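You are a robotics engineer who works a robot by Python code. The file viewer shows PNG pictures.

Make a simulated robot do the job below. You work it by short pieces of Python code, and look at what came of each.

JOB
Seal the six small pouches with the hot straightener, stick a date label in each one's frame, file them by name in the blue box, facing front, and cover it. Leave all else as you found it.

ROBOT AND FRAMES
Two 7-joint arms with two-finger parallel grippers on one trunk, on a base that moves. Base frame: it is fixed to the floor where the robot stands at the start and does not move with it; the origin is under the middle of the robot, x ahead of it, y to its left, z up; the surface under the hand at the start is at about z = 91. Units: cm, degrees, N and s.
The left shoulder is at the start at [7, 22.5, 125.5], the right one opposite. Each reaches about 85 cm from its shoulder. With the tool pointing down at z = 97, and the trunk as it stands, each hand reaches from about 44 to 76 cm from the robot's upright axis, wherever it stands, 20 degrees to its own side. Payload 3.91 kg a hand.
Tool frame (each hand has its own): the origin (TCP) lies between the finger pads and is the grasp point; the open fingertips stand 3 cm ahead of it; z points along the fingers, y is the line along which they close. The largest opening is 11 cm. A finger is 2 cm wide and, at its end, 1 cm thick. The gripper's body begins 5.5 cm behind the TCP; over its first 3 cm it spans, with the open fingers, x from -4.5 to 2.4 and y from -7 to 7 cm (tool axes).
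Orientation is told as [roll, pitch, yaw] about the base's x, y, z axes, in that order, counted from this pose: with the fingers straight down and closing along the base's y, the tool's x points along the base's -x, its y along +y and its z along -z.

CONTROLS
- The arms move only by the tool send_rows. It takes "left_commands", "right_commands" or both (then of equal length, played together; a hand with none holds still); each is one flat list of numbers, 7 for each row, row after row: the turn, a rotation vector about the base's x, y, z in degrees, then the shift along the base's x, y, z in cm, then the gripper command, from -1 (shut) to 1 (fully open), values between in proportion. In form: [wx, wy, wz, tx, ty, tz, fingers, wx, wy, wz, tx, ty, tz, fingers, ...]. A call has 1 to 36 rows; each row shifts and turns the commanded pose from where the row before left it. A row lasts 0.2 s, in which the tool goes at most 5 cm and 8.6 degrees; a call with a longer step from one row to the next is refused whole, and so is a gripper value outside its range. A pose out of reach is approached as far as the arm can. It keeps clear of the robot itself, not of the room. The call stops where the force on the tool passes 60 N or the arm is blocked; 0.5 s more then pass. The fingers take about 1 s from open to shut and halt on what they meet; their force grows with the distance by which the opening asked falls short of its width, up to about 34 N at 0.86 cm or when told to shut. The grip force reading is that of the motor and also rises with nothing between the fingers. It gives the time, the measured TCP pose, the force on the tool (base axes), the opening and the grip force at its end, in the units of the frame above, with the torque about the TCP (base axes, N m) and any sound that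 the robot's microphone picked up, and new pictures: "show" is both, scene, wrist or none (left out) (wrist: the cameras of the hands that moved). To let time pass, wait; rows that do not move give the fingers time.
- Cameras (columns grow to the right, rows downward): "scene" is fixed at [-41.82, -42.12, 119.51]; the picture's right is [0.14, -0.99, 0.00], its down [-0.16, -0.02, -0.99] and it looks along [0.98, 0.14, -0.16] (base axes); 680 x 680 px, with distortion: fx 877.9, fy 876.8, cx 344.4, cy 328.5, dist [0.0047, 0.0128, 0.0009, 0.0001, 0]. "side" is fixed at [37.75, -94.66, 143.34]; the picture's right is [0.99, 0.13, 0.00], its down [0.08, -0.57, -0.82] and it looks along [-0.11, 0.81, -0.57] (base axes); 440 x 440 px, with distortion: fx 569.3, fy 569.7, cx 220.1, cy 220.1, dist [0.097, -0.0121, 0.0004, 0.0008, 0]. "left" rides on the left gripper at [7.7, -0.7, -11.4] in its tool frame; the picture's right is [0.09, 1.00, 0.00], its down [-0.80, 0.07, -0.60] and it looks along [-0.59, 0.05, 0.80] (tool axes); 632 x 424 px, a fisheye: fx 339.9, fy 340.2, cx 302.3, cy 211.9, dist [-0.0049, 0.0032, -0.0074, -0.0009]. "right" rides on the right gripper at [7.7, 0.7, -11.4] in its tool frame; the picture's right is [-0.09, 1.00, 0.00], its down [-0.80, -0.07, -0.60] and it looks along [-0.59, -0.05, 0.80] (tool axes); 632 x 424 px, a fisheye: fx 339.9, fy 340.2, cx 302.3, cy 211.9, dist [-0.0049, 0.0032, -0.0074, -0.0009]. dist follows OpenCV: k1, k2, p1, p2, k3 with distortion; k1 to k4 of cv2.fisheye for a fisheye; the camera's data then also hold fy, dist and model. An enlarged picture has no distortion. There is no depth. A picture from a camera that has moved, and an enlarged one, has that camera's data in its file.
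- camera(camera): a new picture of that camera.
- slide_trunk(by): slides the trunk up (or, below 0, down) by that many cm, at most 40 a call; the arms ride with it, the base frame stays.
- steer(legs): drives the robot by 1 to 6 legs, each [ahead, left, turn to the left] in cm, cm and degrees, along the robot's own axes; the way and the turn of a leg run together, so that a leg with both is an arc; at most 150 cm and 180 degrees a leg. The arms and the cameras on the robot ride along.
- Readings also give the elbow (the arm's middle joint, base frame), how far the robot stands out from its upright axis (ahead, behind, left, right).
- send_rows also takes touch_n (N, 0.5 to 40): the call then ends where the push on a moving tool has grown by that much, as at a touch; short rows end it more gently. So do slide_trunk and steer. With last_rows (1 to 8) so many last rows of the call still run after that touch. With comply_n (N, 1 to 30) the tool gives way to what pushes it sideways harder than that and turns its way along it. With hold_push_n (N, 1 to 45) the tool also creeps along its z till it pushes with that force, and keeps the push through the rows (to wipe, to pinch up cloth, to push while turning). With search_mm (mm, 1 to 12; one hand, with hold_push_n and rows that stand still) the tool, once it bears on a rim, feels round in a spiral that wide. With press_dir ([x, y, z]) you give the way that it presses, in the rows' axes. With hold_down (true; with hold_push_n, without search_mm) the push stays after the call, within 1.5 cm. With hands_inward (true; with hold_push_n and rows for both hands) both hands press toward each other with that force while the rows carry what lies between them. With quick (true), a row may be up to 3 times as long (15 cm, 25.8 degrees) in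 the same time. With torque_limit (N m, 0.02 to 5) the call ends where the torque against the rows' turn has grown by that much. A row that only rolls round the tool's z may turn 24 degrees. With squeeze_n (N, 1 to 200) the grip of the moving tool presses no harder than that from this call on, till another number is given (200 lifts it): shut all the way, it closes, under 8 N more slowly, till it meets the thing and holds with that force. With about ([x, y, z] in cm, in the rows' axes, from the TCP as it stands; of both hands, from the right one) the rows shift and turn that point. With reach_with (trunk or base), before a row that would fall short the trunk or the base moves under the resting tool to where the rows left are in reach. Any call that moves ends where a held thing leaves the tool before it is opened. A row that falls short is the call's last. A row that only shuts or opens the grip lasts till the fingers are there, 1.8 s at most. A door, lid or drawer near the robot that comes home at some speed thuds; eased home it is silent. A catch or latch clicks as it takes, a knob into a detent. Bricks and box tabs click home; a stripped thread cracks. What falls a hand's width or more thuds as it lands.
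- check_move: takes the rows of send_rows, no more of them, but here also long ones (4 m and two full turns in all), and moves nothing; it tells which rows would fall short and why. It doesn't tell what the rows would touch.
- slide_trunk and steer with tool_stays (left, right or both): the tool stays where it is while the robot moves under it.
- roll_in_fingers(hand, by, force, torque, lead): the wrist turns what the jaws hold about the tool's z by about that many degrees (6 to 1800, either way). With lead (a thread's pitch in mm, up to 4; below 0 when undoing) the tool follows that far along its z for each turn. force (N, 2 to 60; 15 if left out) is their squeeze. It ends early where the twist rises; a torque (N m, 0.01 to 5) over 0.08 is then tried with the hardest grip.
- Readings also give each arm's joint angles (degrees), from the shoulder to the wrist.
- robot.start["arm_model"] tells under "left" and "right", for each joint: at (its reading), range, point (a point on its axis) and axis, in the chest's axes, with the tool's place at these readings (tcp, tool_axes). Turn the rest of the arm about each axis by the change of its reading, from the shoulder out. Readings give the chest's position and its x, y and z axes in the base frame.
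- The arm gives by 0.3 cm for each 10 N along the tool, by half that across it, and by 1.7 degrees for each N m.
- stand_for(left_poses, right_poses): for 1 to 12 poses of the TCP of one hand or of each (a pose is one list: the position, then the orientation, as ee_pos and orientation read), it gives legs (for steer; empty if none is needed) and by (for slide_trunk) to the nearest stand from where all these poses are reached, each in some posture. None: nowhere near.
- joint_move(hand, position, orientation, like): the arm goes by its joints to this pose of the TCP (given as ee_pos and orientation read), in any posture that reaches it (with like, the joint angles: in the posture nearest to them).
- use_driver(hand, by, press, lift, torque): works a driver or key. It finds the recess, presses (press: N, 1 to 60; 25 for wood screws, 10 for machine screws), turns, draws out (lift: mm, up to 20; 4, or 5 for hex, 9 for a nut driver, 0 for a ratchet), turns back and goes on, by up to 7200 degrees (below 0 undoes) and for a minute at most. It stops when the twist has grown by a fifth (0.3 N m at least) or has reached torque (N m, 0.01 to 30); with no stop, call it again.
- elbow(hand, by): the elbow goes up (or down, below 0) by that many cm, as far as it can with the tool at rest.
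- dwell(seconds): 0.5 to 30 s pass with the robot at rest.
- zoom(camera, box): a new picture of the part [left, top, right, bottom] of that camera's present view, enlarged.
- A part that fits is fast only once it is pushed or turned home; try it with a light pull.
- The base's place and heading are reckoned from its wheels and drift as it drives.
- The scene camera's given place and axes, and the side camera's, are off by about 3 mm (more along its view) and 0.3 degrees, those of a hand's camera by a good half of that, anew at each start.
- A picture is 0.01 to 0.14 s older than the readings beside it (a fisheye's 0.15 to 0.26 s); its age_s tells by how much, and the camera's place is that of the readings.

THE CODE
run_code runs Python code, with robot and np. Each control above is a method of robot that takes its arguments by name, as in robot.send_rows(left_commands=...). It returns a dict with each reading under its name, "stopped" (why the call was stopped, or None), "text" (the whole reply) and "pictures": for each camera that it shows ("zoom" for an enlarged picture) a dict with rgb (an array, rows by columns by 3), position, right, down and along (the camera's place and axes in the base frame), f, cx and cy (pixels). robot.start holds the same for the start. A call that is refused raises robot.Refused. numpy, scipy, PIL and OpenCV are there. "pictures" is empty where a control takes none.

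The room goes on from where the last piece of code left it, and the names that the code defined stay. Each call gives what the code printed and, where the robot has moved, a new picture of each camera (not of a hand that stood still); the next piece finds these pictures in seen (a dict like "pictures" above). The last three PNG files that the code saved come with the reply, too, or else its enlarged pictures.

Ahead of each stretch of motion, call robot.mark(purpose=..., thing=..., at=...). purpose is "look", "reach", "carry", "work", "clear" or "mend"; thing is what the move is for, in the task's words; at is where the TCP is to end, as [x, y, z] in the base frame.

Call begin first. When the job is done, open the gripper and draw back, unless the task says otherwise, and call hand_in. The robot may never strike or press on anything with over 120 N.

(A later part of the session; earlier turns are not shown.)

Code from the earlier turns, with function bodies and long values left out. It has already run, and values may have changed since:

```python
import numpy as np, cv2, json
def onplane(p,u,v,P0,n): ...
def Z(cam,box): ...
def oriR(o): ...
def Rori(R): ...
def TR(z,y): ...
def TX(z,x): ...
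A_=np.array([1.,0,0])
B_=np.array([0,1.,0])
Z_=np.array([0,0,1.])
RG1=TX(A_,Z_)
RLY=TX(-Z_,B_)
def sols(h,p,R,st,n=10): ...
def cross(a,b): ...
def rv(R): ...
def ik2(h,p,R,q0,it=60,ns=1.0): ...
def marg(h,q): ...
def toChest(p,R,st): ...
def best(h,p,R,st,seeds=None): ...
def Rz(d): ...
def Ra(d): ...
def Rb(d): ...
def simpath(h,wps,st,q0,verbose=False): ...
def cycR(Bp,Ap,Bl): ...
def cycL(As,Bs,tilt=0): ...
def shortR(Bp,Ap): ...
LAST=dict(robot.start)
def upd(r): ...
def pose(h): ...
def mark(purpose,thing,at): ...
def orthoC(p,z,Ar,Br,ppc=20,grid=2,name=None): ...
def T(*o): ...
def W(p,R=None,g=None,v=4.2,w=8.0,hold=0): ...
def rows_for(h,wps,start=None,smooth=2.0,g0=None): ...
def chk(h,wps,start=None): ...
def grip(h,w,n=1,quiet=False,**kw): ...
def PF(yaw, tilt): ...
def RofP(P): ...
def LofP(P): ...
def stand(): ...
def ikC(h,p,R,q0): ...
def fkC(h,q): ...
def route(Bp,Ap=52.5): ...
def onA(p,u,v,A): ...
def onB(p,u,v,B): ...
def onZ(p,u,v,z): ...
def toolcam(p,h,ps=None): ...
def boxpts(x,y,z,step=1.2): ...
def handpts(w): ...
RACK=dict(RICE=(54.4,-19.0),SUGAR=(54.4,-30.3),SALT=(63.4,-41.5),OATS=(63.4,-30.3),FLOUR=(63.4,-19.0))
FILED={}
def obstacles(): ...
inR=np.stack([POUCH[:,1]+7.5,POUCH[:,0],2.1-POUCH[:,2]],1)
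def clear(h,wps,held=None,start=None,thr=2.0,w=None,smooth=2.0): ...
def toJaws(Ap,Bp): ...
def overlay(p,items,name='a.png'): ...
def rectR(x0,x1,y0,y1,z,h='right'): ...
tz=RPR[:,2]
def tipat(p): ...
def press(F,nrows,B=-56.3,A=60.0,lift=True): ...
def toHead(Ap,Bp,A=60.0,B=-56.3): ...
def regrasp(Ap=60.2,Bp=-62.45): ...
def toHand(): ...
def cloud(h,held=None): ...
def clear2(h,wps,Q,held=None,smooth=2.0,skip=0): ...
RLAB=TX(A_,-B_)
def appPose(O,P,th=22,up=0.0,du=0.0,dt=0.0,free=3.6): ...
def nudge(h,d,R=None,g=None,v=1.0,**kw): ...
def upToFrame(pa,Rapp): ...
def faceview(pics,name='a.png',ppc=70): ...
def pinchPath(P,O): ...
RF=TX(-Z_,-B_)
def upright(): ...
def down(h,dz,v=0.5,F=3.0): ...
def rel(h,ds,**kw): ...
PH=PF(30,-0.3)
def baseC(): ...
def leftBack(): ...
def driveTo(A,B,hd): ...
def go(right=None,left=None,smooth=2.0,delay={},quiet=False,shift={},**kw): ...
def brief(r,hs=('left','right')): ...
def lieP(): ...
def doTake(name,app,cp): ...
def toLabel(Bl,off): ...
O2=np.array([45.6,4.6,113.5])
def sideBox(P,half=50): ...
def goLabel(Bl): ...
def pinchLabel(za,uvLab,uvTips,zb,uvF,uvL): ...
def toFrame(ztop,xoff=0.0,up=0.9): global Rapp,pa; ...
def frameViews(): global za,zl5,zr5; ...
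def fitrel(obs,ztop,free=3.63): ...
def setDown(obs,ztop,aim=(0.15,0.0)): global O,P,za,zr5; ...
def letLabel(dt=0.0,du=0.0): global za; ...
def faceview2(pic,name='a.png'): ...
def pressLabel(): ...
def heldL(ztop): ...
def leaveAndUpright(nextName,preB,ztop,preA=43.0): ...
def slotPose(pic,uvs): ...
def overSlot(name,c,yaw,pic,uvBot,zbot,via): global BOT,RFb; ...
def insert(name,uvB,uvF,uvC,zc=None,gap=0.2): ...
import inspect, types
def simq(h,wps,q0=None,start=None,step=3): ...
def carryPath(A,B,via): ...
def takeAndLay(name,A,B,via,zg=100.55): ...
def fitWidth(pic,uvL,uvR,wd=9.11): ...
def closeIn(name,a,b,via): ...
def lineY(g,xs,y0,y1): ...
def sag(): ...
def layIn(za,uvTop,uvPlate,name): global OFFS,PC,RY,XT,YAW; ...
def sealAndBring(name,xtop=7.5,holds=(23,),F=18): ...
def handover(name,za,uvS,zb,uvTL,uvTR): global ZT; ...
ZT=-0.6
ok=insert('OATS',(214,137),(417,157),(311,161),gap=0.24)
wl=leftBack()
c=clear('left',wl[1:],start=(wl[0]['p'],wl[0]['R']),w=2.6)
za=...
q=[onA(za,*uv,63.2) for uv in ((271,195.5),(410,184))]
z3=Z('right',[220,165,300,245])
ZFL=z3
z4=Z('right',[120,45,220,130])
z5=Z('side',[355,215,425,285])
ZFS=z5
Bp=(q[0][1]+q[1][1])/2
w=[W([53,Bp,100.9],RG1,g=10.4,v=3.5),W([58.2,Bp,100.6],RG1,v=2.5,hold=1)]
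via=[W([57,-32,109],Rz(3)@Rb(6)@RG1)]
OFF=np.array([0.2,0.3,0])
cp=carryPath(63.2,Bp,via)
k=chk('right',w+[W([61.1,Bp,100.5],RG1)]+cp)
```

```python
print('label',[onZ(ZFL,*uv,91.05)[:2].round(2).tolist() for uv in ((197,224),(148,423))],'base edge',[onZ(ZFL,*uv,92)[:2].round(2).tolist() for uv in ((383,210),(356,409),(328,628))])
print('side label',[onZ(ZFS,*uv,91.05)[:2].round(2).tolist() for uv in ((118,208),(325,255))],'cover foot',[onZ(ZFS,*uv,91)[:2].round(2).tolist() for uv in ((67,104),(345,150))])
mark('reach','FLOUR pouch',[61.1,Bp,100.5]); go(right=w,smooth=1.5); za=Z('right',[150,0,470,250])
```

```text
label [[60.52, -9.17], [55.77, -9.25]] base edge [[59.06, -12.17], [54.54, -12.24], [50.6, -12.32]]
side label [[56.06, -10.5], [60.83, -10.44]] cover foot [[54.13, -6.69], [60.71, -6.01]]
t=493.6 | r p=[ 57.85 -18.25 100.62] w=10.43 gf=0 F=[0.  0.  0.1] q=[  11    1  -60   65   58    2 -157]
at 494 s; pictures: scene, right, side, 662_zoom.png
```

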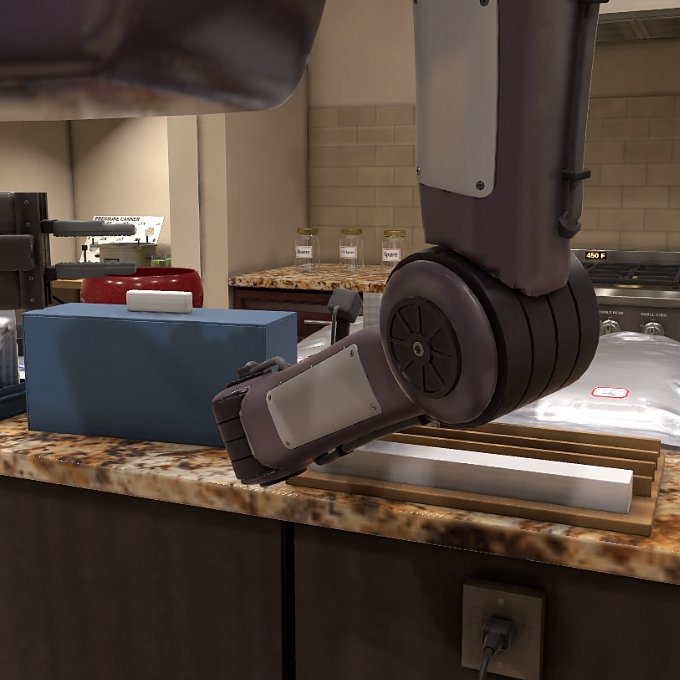

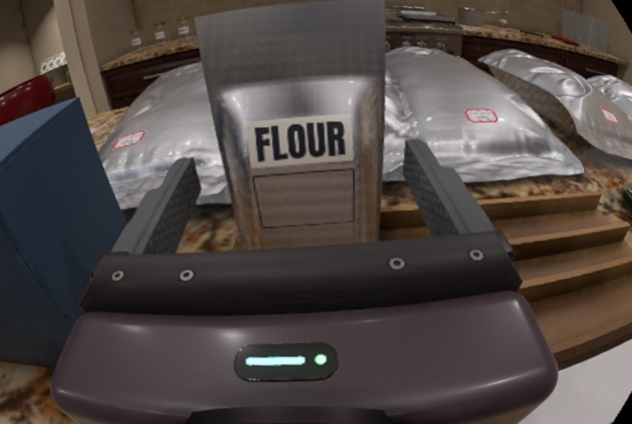

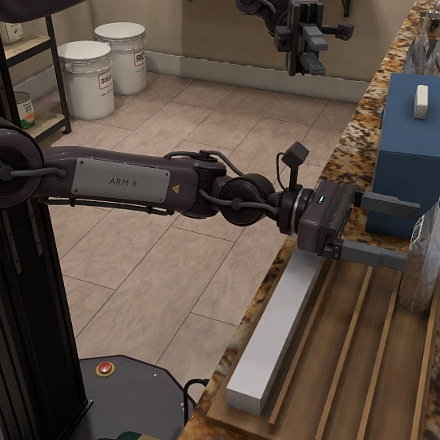

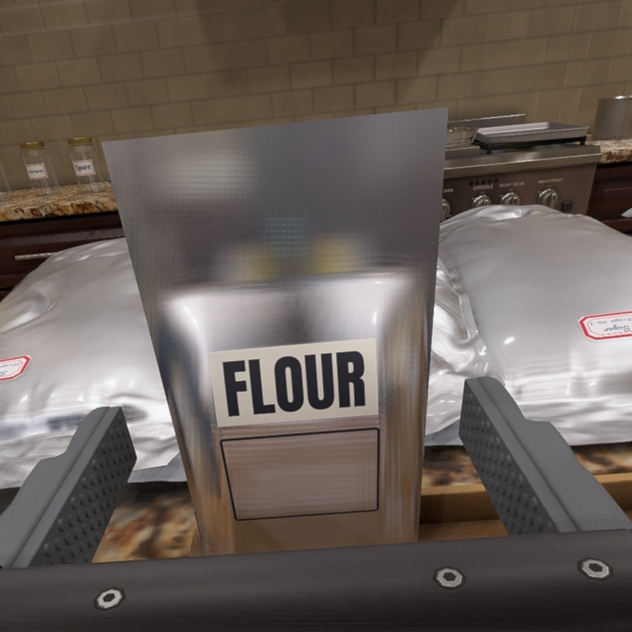

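```python
def carryPath(A,B,via):
    return [W([A-2.1,B,105.6],RG1,v=2.5)]+via+[W([54,-60,111]+OFF,Rz(25)@Rb(45)@RG1),W([59.0,-68.8,103.5]+OFF,Rz(-8)@RLY),W([59.6,-68.4,96.2]+OFF,Rz(-4.5)@RLY,v=3.5,hold=1)]
a,b=fitWidth(za,(102.5,142),(447,107.5),wd=9.1); print(a,b)
OFF=np.array([0.2,0.3,0])
if 4<a[2]<5.7 and closeIn('FLOUR',a,b,via): za=Z('right',[140,0,480,60])
```

```text
[ 7.34 -4.61  5.45] [7.27 4.49 5.45]
[ 61.2  -18.28 100.5 ] every row is in reach
t=495.9 | r p=[ 61.38 -18.18 100.45] w=9.17 gf=17 F=[-0.4 -0.2 -1. ] q=[  15   -2  -57   57   56    3 -155]
t=502.3 | r p=[ 59.93 -68.09  96.39] w=9.17 gf=18 F=[-0.2  0.  -1.2] q=[  76   35 -126   26  -55   32 -168]
at 502 s; pictures: scene, right, side, 668_zoom.png
```

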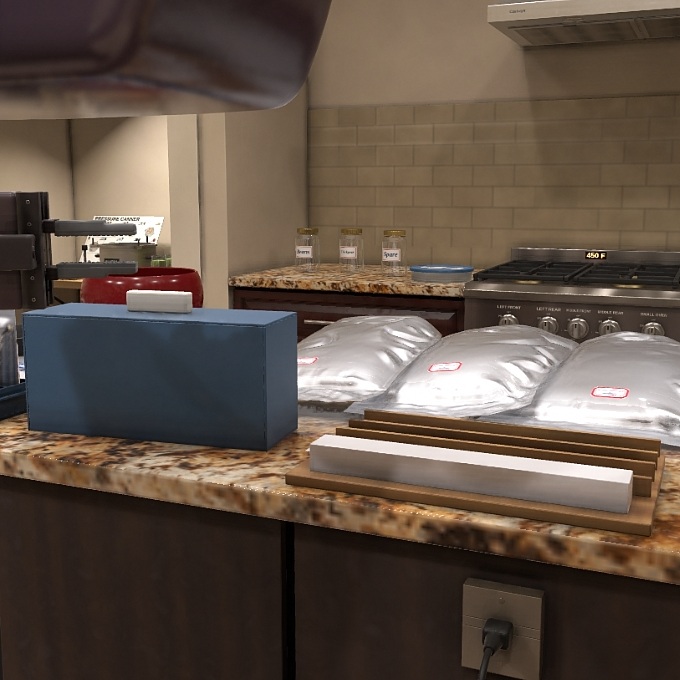

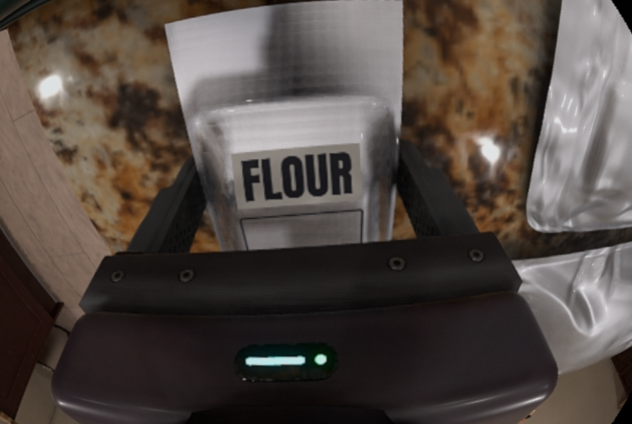

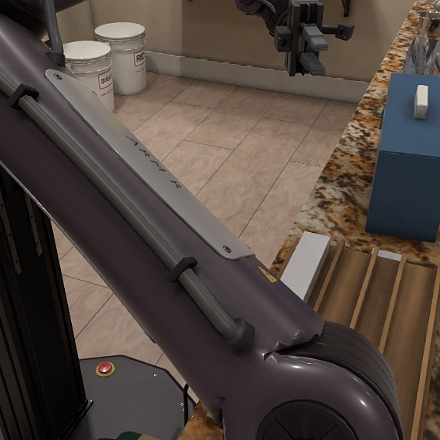

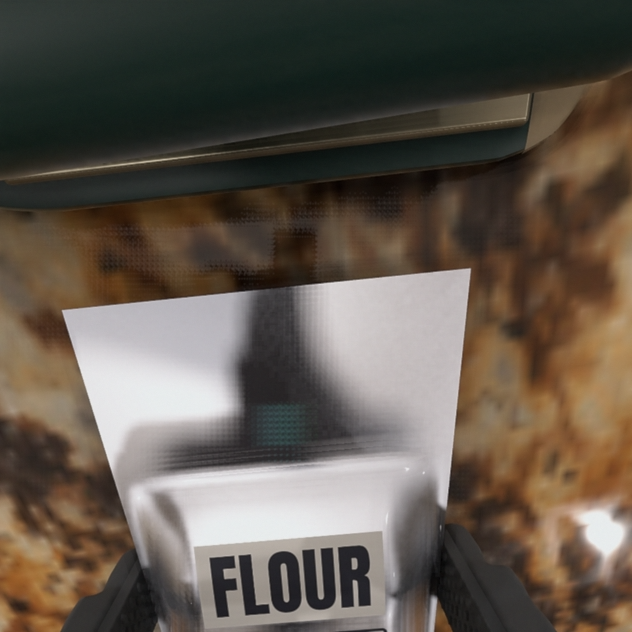

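```python
layIn(za,[(62,310),(471,268)],[(527,121),(120,168)],'FLOUR')
```

```text
top (array([ 7.37, -4.71,  1.67]), array([7.32, 4.37, 1.67])) xtop 7.35 yaw -5.1 plate centre [ 60.97 -56.18  92.85] lie [ 60.47 -62.36  94.78]
every row is in reach
t=503.7 | r p=[ 60.31 -62.38  94.59] w=9.17 gf=17 F=[ 1.2 -0.2 -1.2] q=[  76   34 -122   35  -56   24 -163]
at 504 s; pictures: scene, right, side
```

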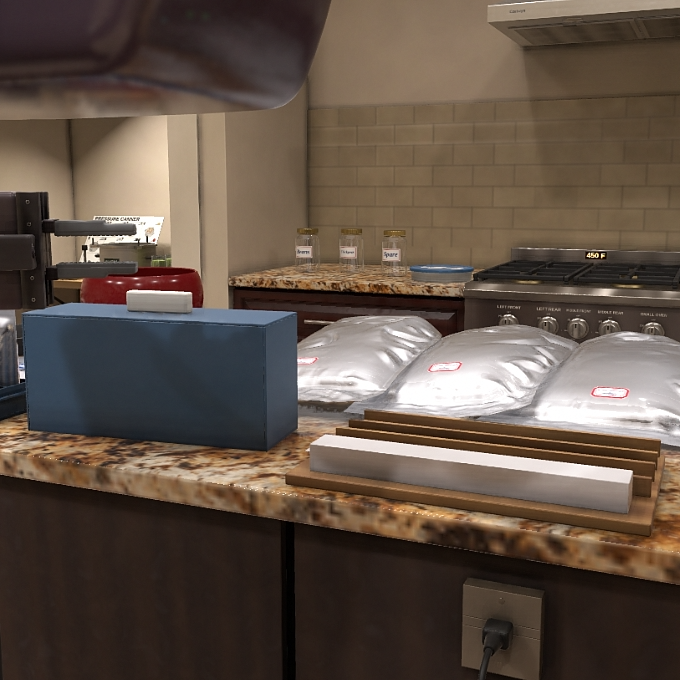

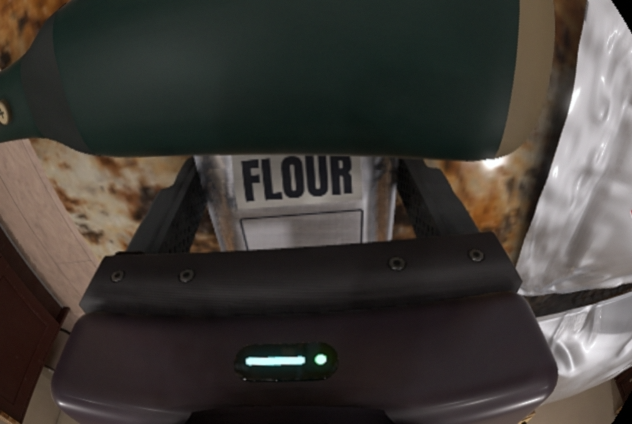

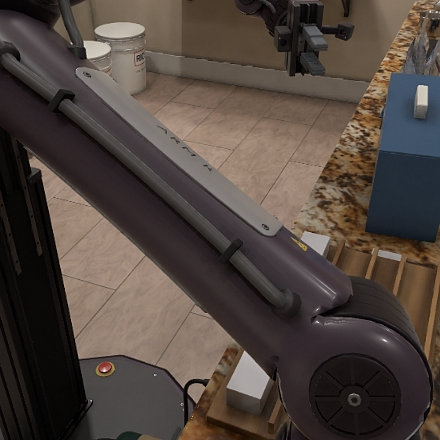

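```python
if sealAndBring('FLOUR',XT+0.2,holds=(24,),F=18):
    za=Z('left',[230,60,390,260]); zb=Z('right',[160,0,420,160])
```

```text
every row is in reach (20, {('held', 'head'): (1.2, 2)})
['heard: click']
t=513.5 | r p=[ 61.02 -56.5   98.06] w=0.00 gf=26 F=[-1.7 -3.7 17.8] q=[  81   37 -118   44  -58   25 -164]
t=517.7 | r p=[ 60.31 -62.44  94.98] w=9.16 gf=16 F=[-0.1  0.2 -0.1] q=[  77   36 -121   37  -56   23 -162]
t=523.2 | r p=[ 48.29 -10.55 116.26] w=9.16 gf=16 F=[-0.1 -0.1 -0.8] q=[ 109   -4 -112   82  -69   21 -122]
at 523 s; pictures: scene, right, side, 681_zoom.png, 682_zoom.png
```

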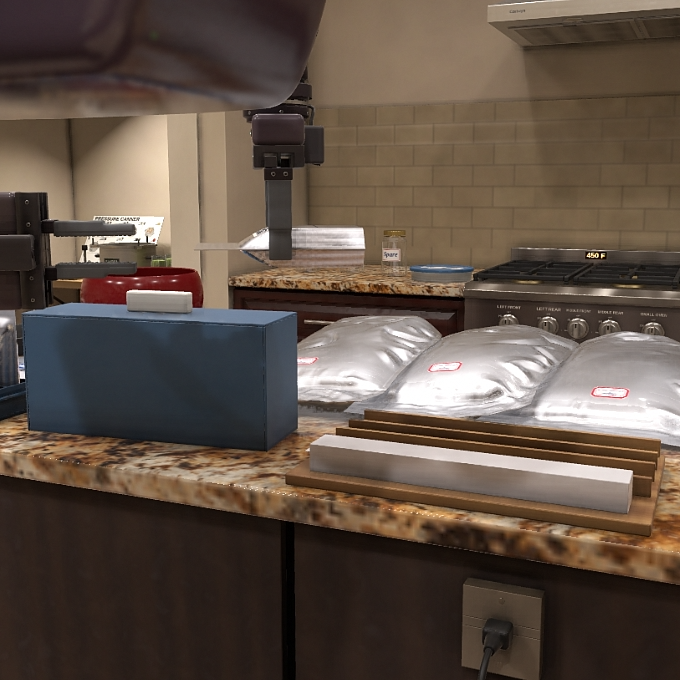

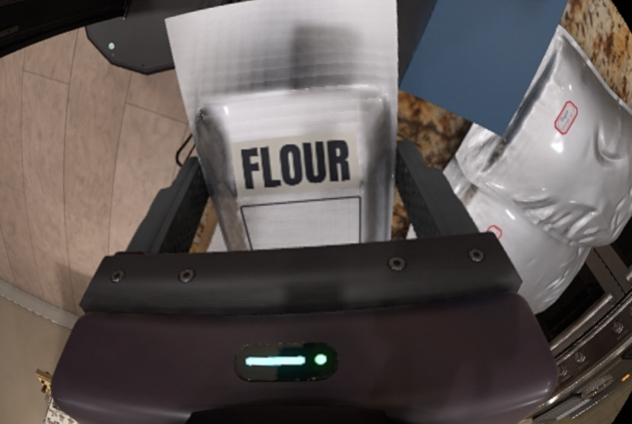

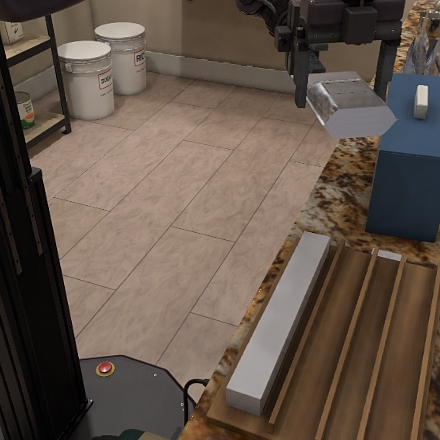

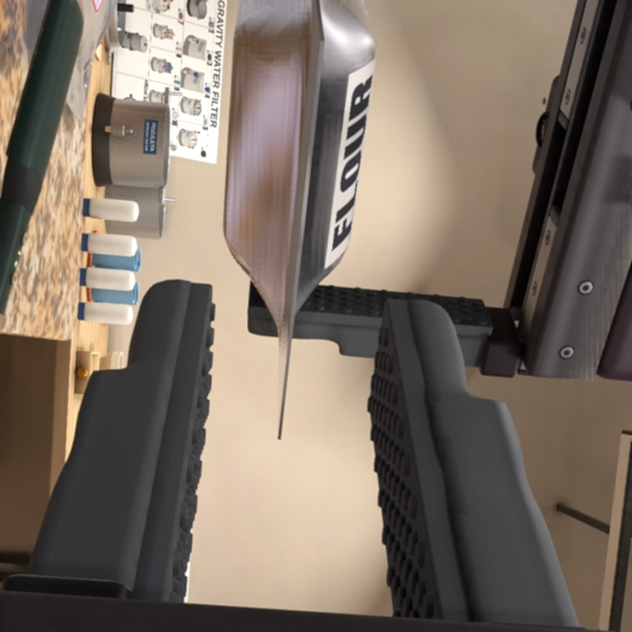

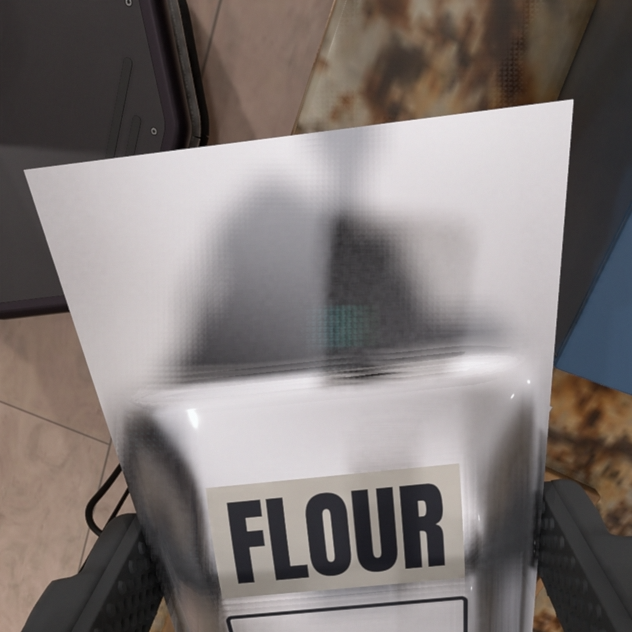

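```python
ok=handover('FLOUR',za,(279,438),zb,(23.5,170),(574,99))
def obstacles():
    o=dict(counter=((42,120),(-100,120),(60,91)),bar=((46.3,50.4),(-45.5,-14.2),(91,94.9)),rack=((43.8,67),(-47,-12.25),(91,92)),rails=((50.3,66),(-46.5,-12.6),(91,93.6)),
      handle=((38,52),(-58,-52.5),(91,97.4)),head=((52,67.3),(-59.2,-53.4),(94.6,99.7)),cover=((50.5,55),(-6.5,25.5),(91,105.2)),cover2=((55,59),(-5.9,25.5),(91,105.2)),cover3=((59,63),(-5.3,25.5),(91,105.2)),knob=((55,59),(4,13.5),(105,107.3)),box=((49,59.7),(30,61.5),(91,94.9)))
    for k,(a,b) in FILED.items(): o[k]=((a-1.9,a+1.9),(b-4.6,b+4.6),(91,103.5)); o[k+'top']=((a-0.2,a+0.2),(b-4.6,b+4.6),(91,107.8))
    return o
p0,R0=pose('right')
RD=Ra(6)@RF; print('RD z',RD[:,2])
def tryPath(wp):
    s=simq('right',wp); print(chk('right',wp)[:230]); [print('  ',w['p'],o) for w,o in zip(wp,s)]; print(clear('right',wp,thr=1.5))
lead=[W(p0+PH@[0,-1,6.5],R0,g=11,v=3)]
for sgn in (1,):
    wp=lead+[W([55,-20,120],Rz(-20)@RLY),W([58,-18,114],Rz(-100)@RLY,g=6.2),W([58.1,-12,103],RD),W([58.1,-10.7,94.2],RD),W([42.8,-10.7,94.2],RD),W([42.5,-10.7,97],RD),W([39,-11,98],Rb(45)@RLAB),W([37,-10.7,91],RLAB)]
    tryPath(wp)
```

```text
L cam [-4.6   0.03  7.29] R cam [ 7.62 -4.84  2.3 ] [7.76 4.24 2.3 ] kin [-1.24 -0.11  9.29] yaw 0.9
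move [-1.39 -0.07  9.49]
RD z [ 0.    0.1  -0.99]
right hand would fall short: row 5, 9 (row 5: the arm would meet the robot's body; short by 1.5 cm and 0.0 degrees; the last pose is in reach with the trunk moved by -10.0 cm; with reach_with the robot looks for a place from which
   [ 48.77 -11.39 122.77] ([125, -4, -120, 86, -59, 36, -118], np.float64(0.01))
   [ 55. -20. 120.] ([118, 6, -124, 82, -63, 32, -84], np.float64(0.0))
   [ 58. -18. 114.] ([106, 0, -123, 67, -65, 28, -10], np.float64(0.01))
   [ 58.1 -12.  103. ] ([86, -8, -117, 47, -62, 17, 62], np.float64(0.01))
   [ 58.1 -10.7  94.2] ([74, -21, -135, 25, -50, 29, 64], np.float64(0.05))
   [ 42.8 -10.7  94.2] ([71, 1, -108, 75, -61, -12, 73], np.float64(0.0))
   [ 42.5 -10.7  97. ] ([77, 2, -111, 80, -61, -8, 79], np.float64(0.0))
   [ 39. -11.  98.] ([48, 10, -103, 99, -29, -88, 43], np.float64(0.0))
   [ 37.  -10.7  91. ] ([39, -22, -146, 51, -41, -109, 92], np.float64(0.22))
(54, {('fing', 'rails'): (0.9, 36), ('body', 'cover'): (0.5, 37), ('fing', 'rack'): (0.7, 37), ('body', 'cover2'): (1.1, 37), ('fing', 'counter'): (0.1, 38)})
at 523 s; pictures: scene, side
```

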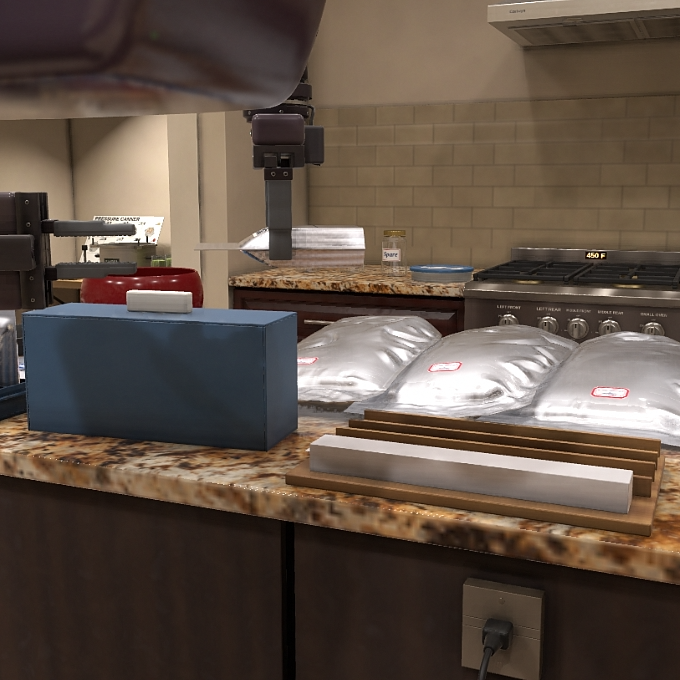

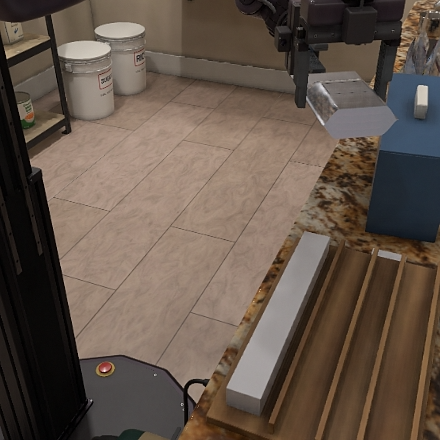

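```python
def shifted(wp,dB,dz=0,dA=0): return [dict(w,p=w['p']-[dA,dB,dz]) for w in wp]
for dB,dz in ((13,0),(13,-5),(20,0),(20,-5)):
    wp=[W([55,-18+dB*0.6,120],Rz(-20)@RLY),W([58,-16,114],Rz(-100)@RLY,g=6.2),W([58.1,-12,103],RD),W([58.1,-10.7,94.2],RD),W([42.8,-10.7,94.2],RD),W([42.5,-10.7,97],RD),W([39,-11,98],Rb(45)@RLAB),W([37,-10.7,91],RLAB)]
    wp=lead+shifted(wp,dB,dz); print(dB,dz,chk('right',wp)[:200]); print([o for o in simq('right',wp)[3:]])
```

```text
13 0 right hand would fall short: row 9 (row 9: the arm would meet the robot's body; short by 4.8 cm and 30.0 degrees; another posture of the arm reaches the last pose; with reach_with the robot looks for 
[([89, 15, -115, 68, -60, 12, 57], np.float64(0.0)), ([75, 8, -111, 52, -58, 6, 48], np.float64(0.0)), ([73, 25, -110, 93, -57, -15, 66], np.float64(0.0)), ([78, 26, -112, 98, -58, -12, 71], np.float64(0.0)), ([65, 28, -121, 116, -29, -82, 57], np.float64(0.0)), ([48, -4, -146, 73, -42, -114, 100], np.float64(1.9))]
13 -5 right hand would fall short: row 9 (row 9: the arm would meet the robot's body; short by 6.8 cm and 43.0 degrees; another posture of the arm reaches the last pose; with reach_with the robot looks for 
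[([97, 16, -118, 74, -61, 16, 61], np.float64(0.0)), ([83, 11, -114, 62, -59, 9, 55], np.float64(0.0)), ([82, 26, -113, 100, -59, -10, 74], np.float64(0.0)), ([88, 26, -115, 105, -59, -7, 78], np.float64(0.0)), ([91, -8, -137, 119, -83, -54, 143], np.float64(0.04)), ([59, 0, -146, 91, -31, -114, 87], np.float64(3.19))]
20 0 right hand would fall short: row 9 (row 9: the arm would meet the robot's body; short by 2.8 cm and 17.0 degrees; another posture of the arm reaches the last pose; with reach_with the robot looks for 
[([89, 25, -115, 73, -60, 10, 51], np.float64(0.0)), ([76, 19, -111, 59, -57, 6, 44], np.float64(0.0)), ([72, 37, -109, 98, -56, -15, 58], np.float64(0.0)), ([76, 39, -110, 103, -58, -14, 62], np.float64(0.0)), ([33, 46, -109, 118, 64, -62, -46], np.float64(0.0)), ([-27, 8, -36, 76, 47, 37, -70], np.float64(0.0))]
20 -5 right hand would fall short: row 9 (row 9: the arm would meet the robot's body; short by 4.9 cm and 30.0 degrees; another posture of the arm reaches the last pose; with reach_with the robot looks for 
[([97, 27, -118, 79, -62, 15, 55], np.float64(0.0)), ([84, 22, -114, 68, -59, 8, 49], np.float64(0.0)), ([82, 39, -113, 105, -58, -11, 65], np.float64(0.0)), ([87, 40, -114, 109, -60, -9, 68], np.float64(0.0)), ([81, 37, -130, 129, -39, -78, 70], np.float64(0.0)), ([61, 9, -146, 96, -41, -114, 98], np.float64(4.35))]
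at 523 s; pictures: scene, side
```

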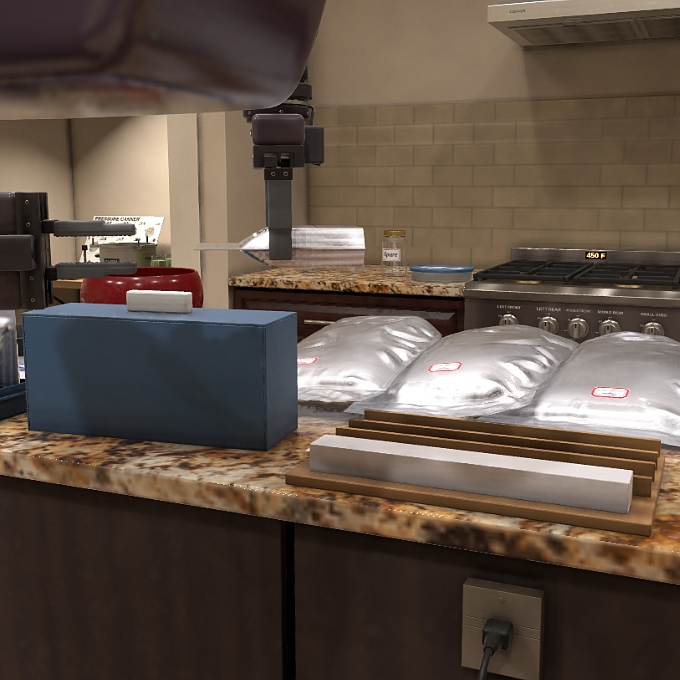

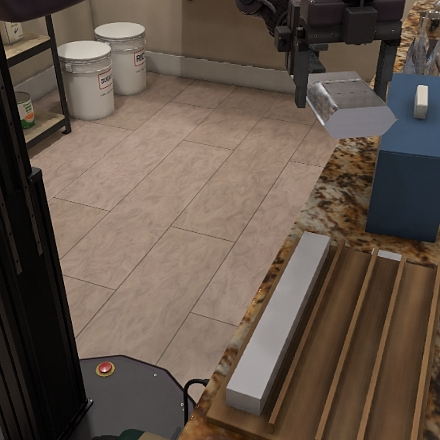

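```python
RLABf=Ra(180)@RLAB
head=[W([55,-10,120],Rz(-20)@RLY),W([58,-16,114],Rz(-100)@RLY,g=6.2),W([58.1,-12,103],RD),W([58.1,-10.7,94.2],RD),W([42.8,-10.7,94.2],RD),W([42.5,-10.7,97],RD)]
res=[]
for dB in (13,18):
  for yaw in (25,45):
    for db in (-2,-10):
      for rolled in (0,1):
        if rolled: v=[W([41,-10.7+db,102],Rz(yaw)@Rb(50)@Ra(-50)@RLAB),W([39,-10.7+db/2,96],Rz(yaw/2)@Rb(15)@Ra(-130)@RLAB),W([37.5,-10.7,91],RLABf)]
        else: v=[W([41,-10.7+db,102],Rz(yaw)@Rb(50)@RLAB),W([39,-10.7+db/2,96],Rz(yaw/2)@Rb(15)@RLAB),W([37.5,-10.7,91],RLAB)]
        wp=lead+shifted(head+v,dB); k=chk('right',wp); print(dB,yaw,db,rolled,k[:110],[o[0] for o in simq('right',wp)[-3:]] if 'every' in k else '')
```

```text
13 25 -2 0 every row is in reach [[44, 55, -95, 126, -2, -55, -13], [-19, 26, -56, 100, 47, 2, -75], [-24, -1, -40, 70, 49, 38, -74]]
13 25 -2 1 right hand would fall short: row 9, 10 (row 9: joint 3, 7 at its end (1 is at the shoulder); short by 3.7 cm a 
13 25 -10 0 every row is in reach [[37, 71, -89, 129, -1, -43, -18], [-19, 33, -56, 102, 48, 1, -70], [-24, -1, -40, 70, 49, 38, -74]]
13 25 -10 1 right hand would fall short: row 9, 10 (row 9: joint 3, 7 at its end (1 is at the shoulder); short by 4.8 cm a 
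13 45 -2 0 every row is in reach [[40, 60, -85, 124, -16, -36, -23], [-12, 36, -63, 101, 43, 1, -68], [-24, -1, -40, 70, 49, 38, -74]]
13 45 -2 1 right hand would fall short: row 9, 10 (row 9: joint 3, 7 at its end (1 is at the shoulder); short by 3.5 cm a 
13 45 -10 0 every row is in reach [[36, 74, -81, 126, -14, -24, -27], [-12, 42, -63, 103, 44, 2, -63], [-24, -1, -40, 70, 49, 38, -74]]
13 45 -10 1 right hand would fall short: row 9, 10 (row 9: joint 3, 7 at its end (1 is at the shoulder); short by 4.8 cm a 
18 25 -2 0 every row is in reach [[38, 65, -89, 128, -1, -48, -18], [-19, 35, -56, 102, 48, 2, -68], [-26, 5, -37, 75, 48, 37, -71]]
18 25 -2 1 right hand would fall short: row 9, 10 (row 9: joint 3, 7 at its end (1 is at the shoulder); short by 3.8 cm a 
18 25 -10 0 every row is in reach [[34, 79, -85, 129, -1, -34, -19], [-19, 42, -56, 103, 49, 2, -62], [-26, 5, -37, 74, 48, 37, -71]]
18 25 -10 1 right hand would fall short: row 9, 10 (row 9: joint 3, 7 at its end (1 is at the shoulder); short by 4.8 cm a 
18 45 -2 0 every row is in reach [[37, 69, -82, 125, -15, -29, -26], [-13, 44, -63, 103, 44, 2, -62], [-26, 5, -37, 75, 47, 37, -71]]
18 45 -2 1 right hand would fall short: row 9, 10 (row 9: joint 3, 7 at its end (1 is at the shoulder); short by 3.8 cm a 
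18 45 -10 0 every row is in reach [[34, 82, -80, 124, -13, -15, -28], [-13, 50, -63, 104, 45, 4, -57], [-26, 5, -37, 75, 47, 37, -71]]
18 45 -10 1 right hand would fall short: row 9, 10 (row 9: joint 3, 7 at its end (1 is at the shoulder); short by 5.0 cm a
at 523 s; pictures: scene, side
```

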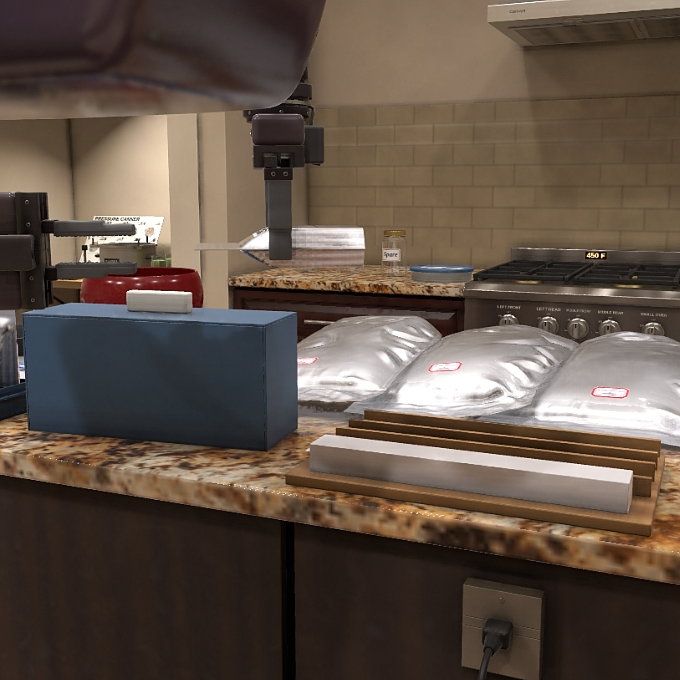

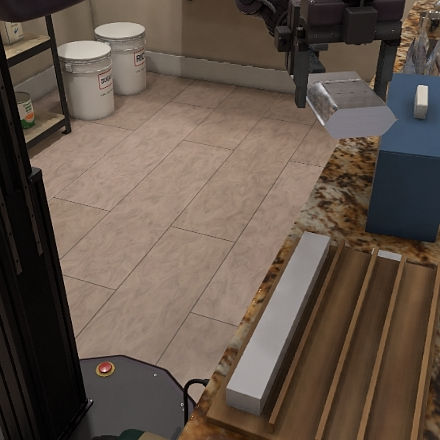

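```python
def handover(name,za,uvS,zb,uvTL,uvTR):
    global ZT
    tl=toolcam(za,'left'); s=onplane(tl,*uvS,[-4.6,0,0],A_)
    a,b=fitWidth(zb,uvTL,uvTR,wd=9.08); m=(a+b)/2; m[1]+=0.11
    pR,RR=pose('right'); pL,RL=pose('left'); kin=RL.T@(pR+RR@m-pL)
    e=RR@(b-a); dy=np.degrees(np.arctan2(e[1],e[0]))-30
    d=np.array([kin[0]-0.1,0.6*(s[1]-0.08)+0.4*kin[1],kin[2]+0.05]); tgt=pL+RL@d; print('move',d,dy)
    if abs(d[0])>1.8 or abs(d[1])>0.9 or abs(d[2]-9)>2 or abs(dy)>3: return False
    mark('reach',name+' pouch',tgt); go(left=[W(tgt,Rz(dy)@LofP(PH),g=2.0,v=2.8)],quiet=True)
    mark('work',name+' pouch',tgt); r=grip('left',0,squeeze_n=200,quiet=True); brief(r)
    if LAST['left_gripper_force']<30: return False
    pR,RR=pose('right'); pL,RL=pose('left'); ZT=float((RL.T@(pR+RR@m-pL))[2]); print('ZT %.2f'%ZT)
    mark('clear',name+' pouch',pR+[0,0,6]); r=grip('right',11,squeeze_n=200,quiet=True); return True
if handover('FLOUR',za,(279,438),zb,(23.5,170),(574,99)):
    p0,R0=pose('right')
    wr=[W(p0+PH@[0,-1,6.5],R0,g=11,v=3),W([54,-22,121],Rz(-20)@RLY),W([57.5,-27,114],Rz(-100)@RLY,g=6.4),W([58.1,-25.3,107],RD,hold=1)]
    wl=[W(O2+[0,-3,0],LofP(PH),v=2.0)]
    k1=chk('right',wr); k2=chk('left',wl); print(k1,k2,clear('right',wr))
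    if 'every' in k1 and 'every' in k2:
        mark('mend','fallen date label',[58.1,-12.3,107]); go(right=wr,left=wl,delay={'left':5})
        (a_,b_),h_=baseC(); driveTo(a_,b_+13,h_); print(pose('right'),pose('left')[0])
        za=Z('right',[200,0,420,200])
```

```text
move [-0.78  5.66  9.44] 0.9114703757448552
at 523 s; pictures: none, as the robot has not moved
```

```python
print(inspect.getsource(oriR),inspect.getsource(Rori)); print(R0)
import ast
used=set()
for k_,v_ in list(globals().items()):
    if isinstance(v_,types.FunctionType) and v_.__globals__ is globals(): used|={n for n in v_.__code__.co_names if n in globals() and not callable(globals()[n]) and not isinstance(globals()[n],types.ModuleType)}
print(sorted(used))
```

```text
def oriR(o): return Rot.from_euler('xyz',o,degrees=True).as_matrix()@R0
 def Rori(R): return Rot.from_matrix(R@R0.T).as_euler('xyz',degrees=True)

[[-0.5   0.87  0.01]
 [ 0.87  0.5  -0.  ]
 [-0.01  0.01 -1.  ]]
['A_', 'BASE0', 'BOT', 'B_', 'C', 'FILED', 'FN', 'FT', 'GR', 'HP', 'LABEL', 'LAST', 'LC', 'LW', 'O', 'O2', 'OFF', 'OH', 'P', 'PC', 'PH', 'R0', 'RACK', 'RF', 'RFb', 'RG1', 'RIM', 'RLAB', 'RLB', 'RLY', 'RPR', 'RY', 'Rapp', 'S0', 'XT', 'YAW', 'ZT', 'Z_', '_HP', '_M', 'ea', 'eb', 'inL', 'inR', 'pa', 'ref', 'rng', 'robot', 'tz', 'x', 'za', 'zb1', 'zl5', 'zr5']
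at 523 s; pictures: none, as the robot has not moved
```

```python
R0=np.diag([-1.,1.,-1.])
print(pose('right')[1].round(2),pose('left')[1].round(2)); print(A_,B_,Z_,tz)
p0,Rr0=pose('right'); lead=[W(p0+PH@[0,-1,6.5],Rr0,g=11,v=3)]
for dB in (13,):
  for yaw in (25,40):
    v=[W([41,-12.7,102],Rz(yaw)@Rb(50)@RLAB),W([39,-11.7,96],Rz(yaw/2)@Rb(15)@RLAB),W([37.5,-10.7,91],RLAB)]
    wp=lead+shifted(head+v,dB); k=chk('right',wp); print(dB,yaw,k[:160],[o[0] for o in simq('right',wp)[-6:]])
```

```text
[[-0.5   0.87  0.01]
 [ 0.87  0.5  -0.  ]
 [-0.01  0.01 -1.  ]] [[ 0.86 -0.    0.5 ]
 [ 0.5   0.01 -0.86]
 [-0.    1.    0.01]]
[1. 0. 0.] [0. 1. 0.] [0. 0. 1.] [ 0.    0.14 -0.99]
13 25 every row is in reach [[75, 8, -111, 52, -58, 6, 48], [73, 25, -110, 93, -57, -15, 66], [78, 26, -112, 98, -58, -12, 71], [44, 55, -95, 126, -2, -55, -13], [-19, 26, -56, 100, 47, 2, -75], [-24, -1, -40, 70, 49, 38, -74]]
13 40 every row is in reach [[75, 8, -111, 52, -58, 6, 48], [73, 25, -110, 93, -57, -15, 66], [78, 26, -112, 98, -58, -12, 71], [41, 59, -87, 125, -13, -41, -21], [-14, 34, -61, 101, 44, 1, -70], [-24, -1, -40, 70, 49, 38, -74]]
at 523 s; pictures: scene, side
```

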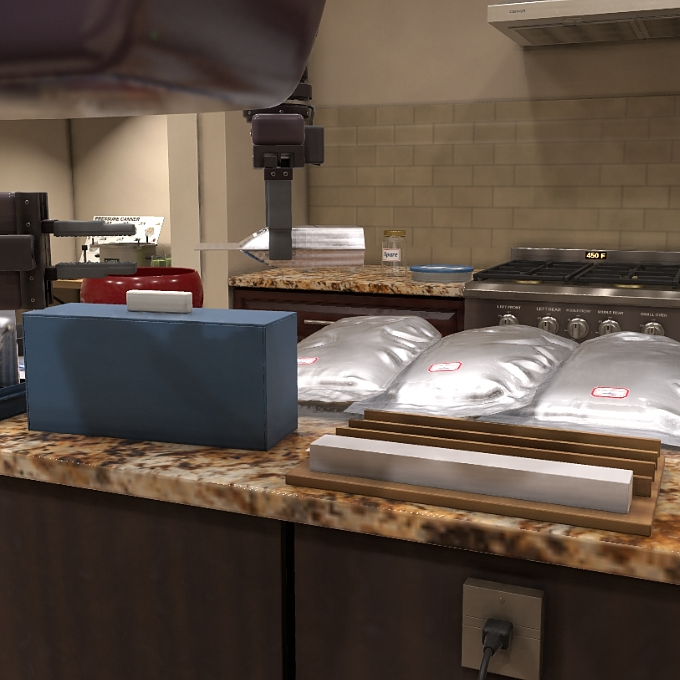

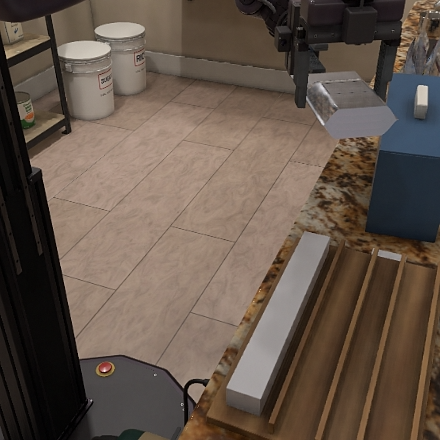

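```python
if handover('FLOUR',za,(279,438),zb,(23.5,170),(574,99)):
    p0,Rr0=pose('right')
    wr=[W(p0+PH@[0,-1,6.5],Rr0,g=11,v=3),W([54,-22,121],Rz(-20)@RLY),W([57.5,-27,114],Rz(-100)@RLY,g=6.4),W([58.1,-25.3,107],RD,hold=1)]
    wl=[W(O2+[0,-3,0],LofP(PH),v=2.0)]
    k1=chk('right',wr); k2=chk('left',wl); print(k1,k2,clear('right',wr))
    if 'every' in k1 and 'every' in k2:
        mark('mend','fallen date label',[58.1,-12.3,107]); go(right=wr,left=wl,delay={'left':5})
        (ba,bb),bh=baseC(); driveTo(ba,bb+13,bh); print(pose('right'),pose('left')[0])
        za=Z('right',[200,0,420,200])
```

```text
move [-1.34 -0.07  9.34] 0.9118625524978121
t=525.8 | l p=[ 44.27  -4.08 113.91] w=0.08 gf=34 F=[-1.3  0.7  2.5] q=[  64   74 -121  115   37   27  -31] | r p=[ 48.37 -10.51 116.  ] w=9.18 gf=16 F=[ 1.3 -0.7 -4.5] q=[ 109   -4 -112   82  -69   21 -122]
ZT -0.05
every row is in reach every row is in reach (32, {})
t=533.5 | r p=[ 58.11 -25.32 106.89] w=6.40 gf=0 F=[-0.4  0.8 -0.1] q=[  89   19 -105   71  -70    7   55] | l p=[ 45.33   1.64 113.51] w=0.08 gf=34 F=[-0.1  0.1 -0.2] q=[  66   78 -122  108   38   36  -25]
stop None base (array([ 2.65, -6.29]), 0.8000000000000007)
(array([ 58.11, -12.54, 106.96]), array([[ 0. , -1. , -0. ],
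       [-1. , -0. ,  0.1],
       [-0.1,  0. , -1. ]])) [ 45.49  14.65 113.42]
at 536 s; pictures: scene, right, left, side, 719_zoom.png
```

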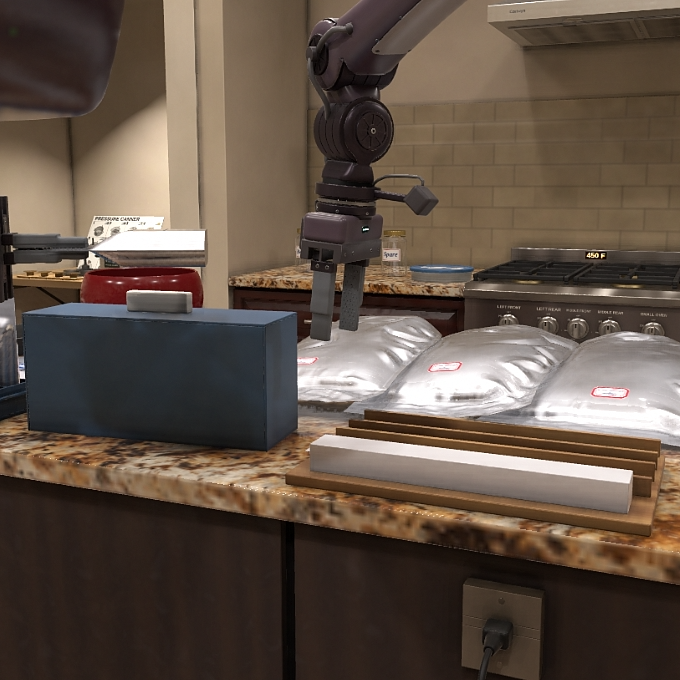

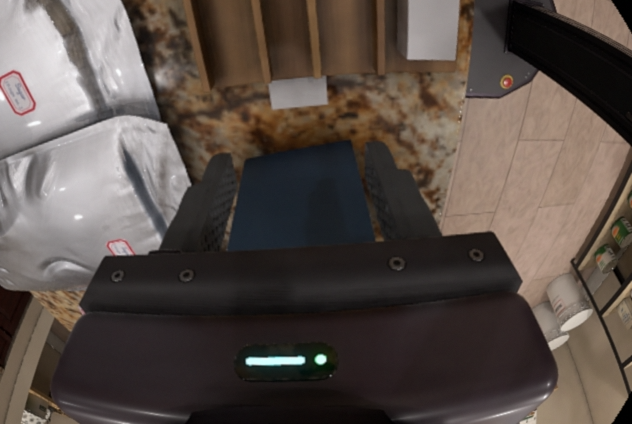

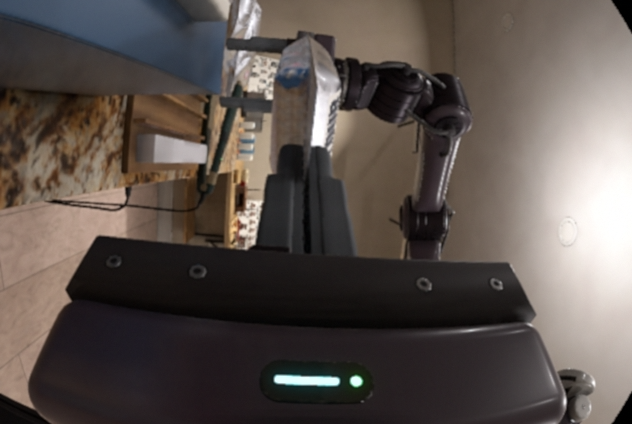

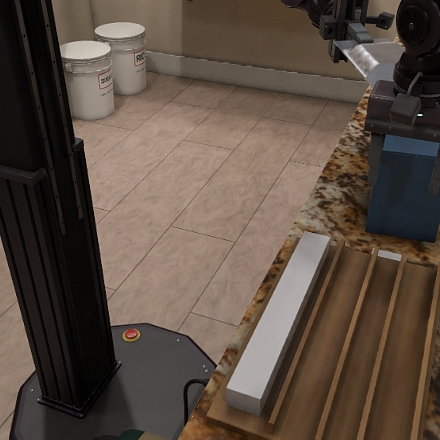

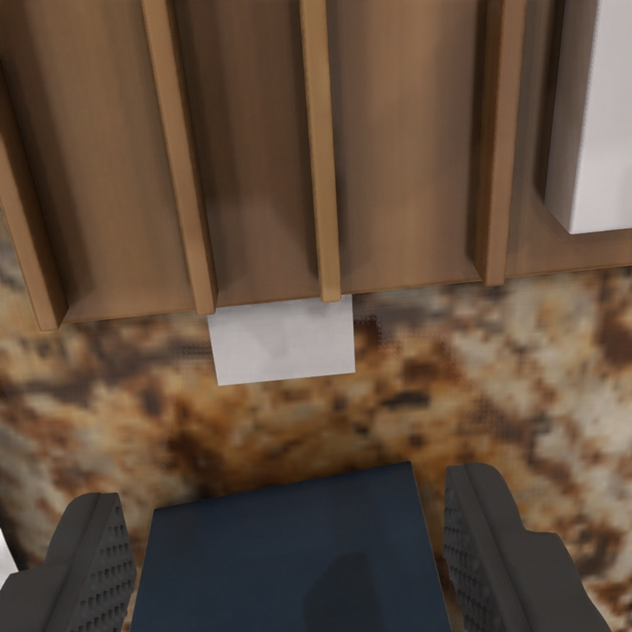

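```python
print('label',[onZ(za,*uv,91.05)[:2].round(2).tolist() for uv in ((218,385),(355,372),(207,316),(352,296))])
print('base edge',[onZ(za,*uv,92)[:2].round(2).tolist() for uv in ((70,322),(280,301),(430,285),(630,265))])
print('rail ends',[onZ(za,*uv,93.5)[:2].round(2).tolist() for uv in ((205,314),(331,301),(493,285))])
print('cover foot',[onZ(za,*uv,91)[:2].round(2).tolist() for uv in ((154,510),(411,461))])
z1=Z('right',[400,20,520,200]); z2=Z('scene',[280,190,400,350])
```

```text
label [[60.56, -9.17], [55.83, -9.21], [60.57, -11.54], [55.85, -11.76]]
base edge [[64.77, -12.08], [58.13, -12.14], [53.5, -12.22], [47.48, -12.27]]
rail ends [[60.31, -12.5], [56.59, -12.54], [51.91, -12.58]]
cover foot [[63.78, -4.32], [53.87, -5.57]]
at 536 s; pictures: 721_zoom.png, 722_zoom.png
```

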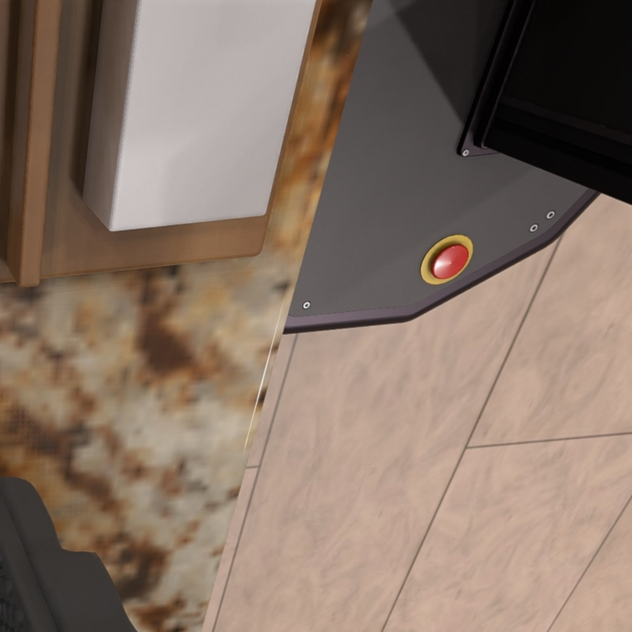

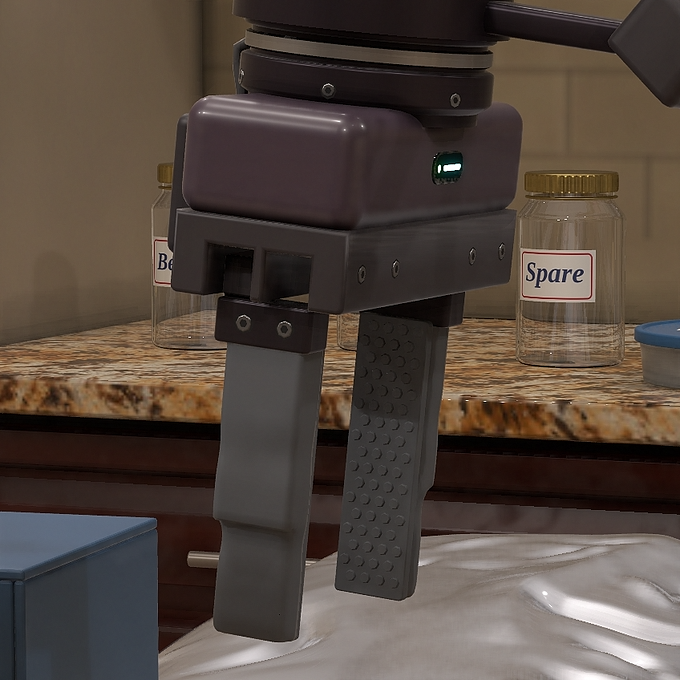

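```python
print('counter edge',[onZ(z1,*uv,91)[:2].round(2).tolist() for uv in ((318,200),(283,331),(246,467),(210,600))],'bevel',[onZ(z1,*uv,91)[:2].round(2).tolist() for uv in ((280,315),(246,445))],'base corner',onZ(z1,262,253,92))
RD=Rz(0.4)@Ra(1.5)@RF
def obstacles():
    o=dict(counter=((42,120),(-100,120),(60,91)),bar=((46.3,50.4),(-45.5,-14.2),(91,94.9)),rack=((45.5,67),(-47,-12.2),(91,92)),rails=((51.5,66),(-46.5,-12.5),(91,93.6)),
      handle=((38,52),(-58,-52.5),(91,97.4)),head=((52,67.3),(-59.2,-53.4),(94.6,99.7)),cover=((53.3,56),(-5.6,25.5),(91,105.2)),cover0=((50.3,53.3),(-1,25.5),(91,105.2)),cover2=((56,60),(-5.3,25.5),(91,105.2)),cover3=((60,63.9),(-4.8,25.5),(91,105.2)),knob=((55,59),(4,14.5),(105,107.3)),box=((49,59.7),(30,61.5),(91,94.9)))
    for k,(a,b) in FILED.items(): o[k]=((a-1.9,a+1.9),(b-4.6,b+4.6),(91,103.5)); o[k+'top']=((a-0.2,a+0.2),(b-4.6,b+4.6),(91,107.8))
    return o
w=[W([58.2,-11.2,101],Ra(4)@RF,g=6.0,v=3),W([58.2,-10.75,95.5],RD,v=2,hold=1)]
k=chk('right',w+[W([58.2,-10.75,94]),W([42.8,-10.75,94])]); print(k,clear('right',w,thr=2))
if 'every' in k:
    mark('mend','fallen date label',[58.2,-10.75,94]); go(right=w,smooth=1.5); za=Z('right',[190,60,410,260]); zb=Z('scene',[290,370,380,450])
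```

```text
counter edge [[43.43, -13.32], [43.38, -9.63], [43.34, -4.92], [43.29, 0.89]] bevel [[43.61, -10.14], [43.55, -5.78]] base corner [ 45.1  -12.37  92.  ]
every row is in reach (8, {('fing', 'rails'): (0.7, 5), ('body', 'cover'): (0.9, 7), ('body', 'cover2'): (1.1, 6), ('body', 'cover3'): (1.6, 6), ('fing', 'rack'): (0.7, 7), ('fing', 'counter'): (1.5, 7)})
t=537.9 | r p=[ 57.93 -10.8   95.41] w=6.03 gf=0 F=[ 0.2 -0.7  1.3] q=[  77    6 -111   52  -63    4   50]
at 538 s; pictures: scene, right, side, 725_zoom.png, 726_zoom.png
```

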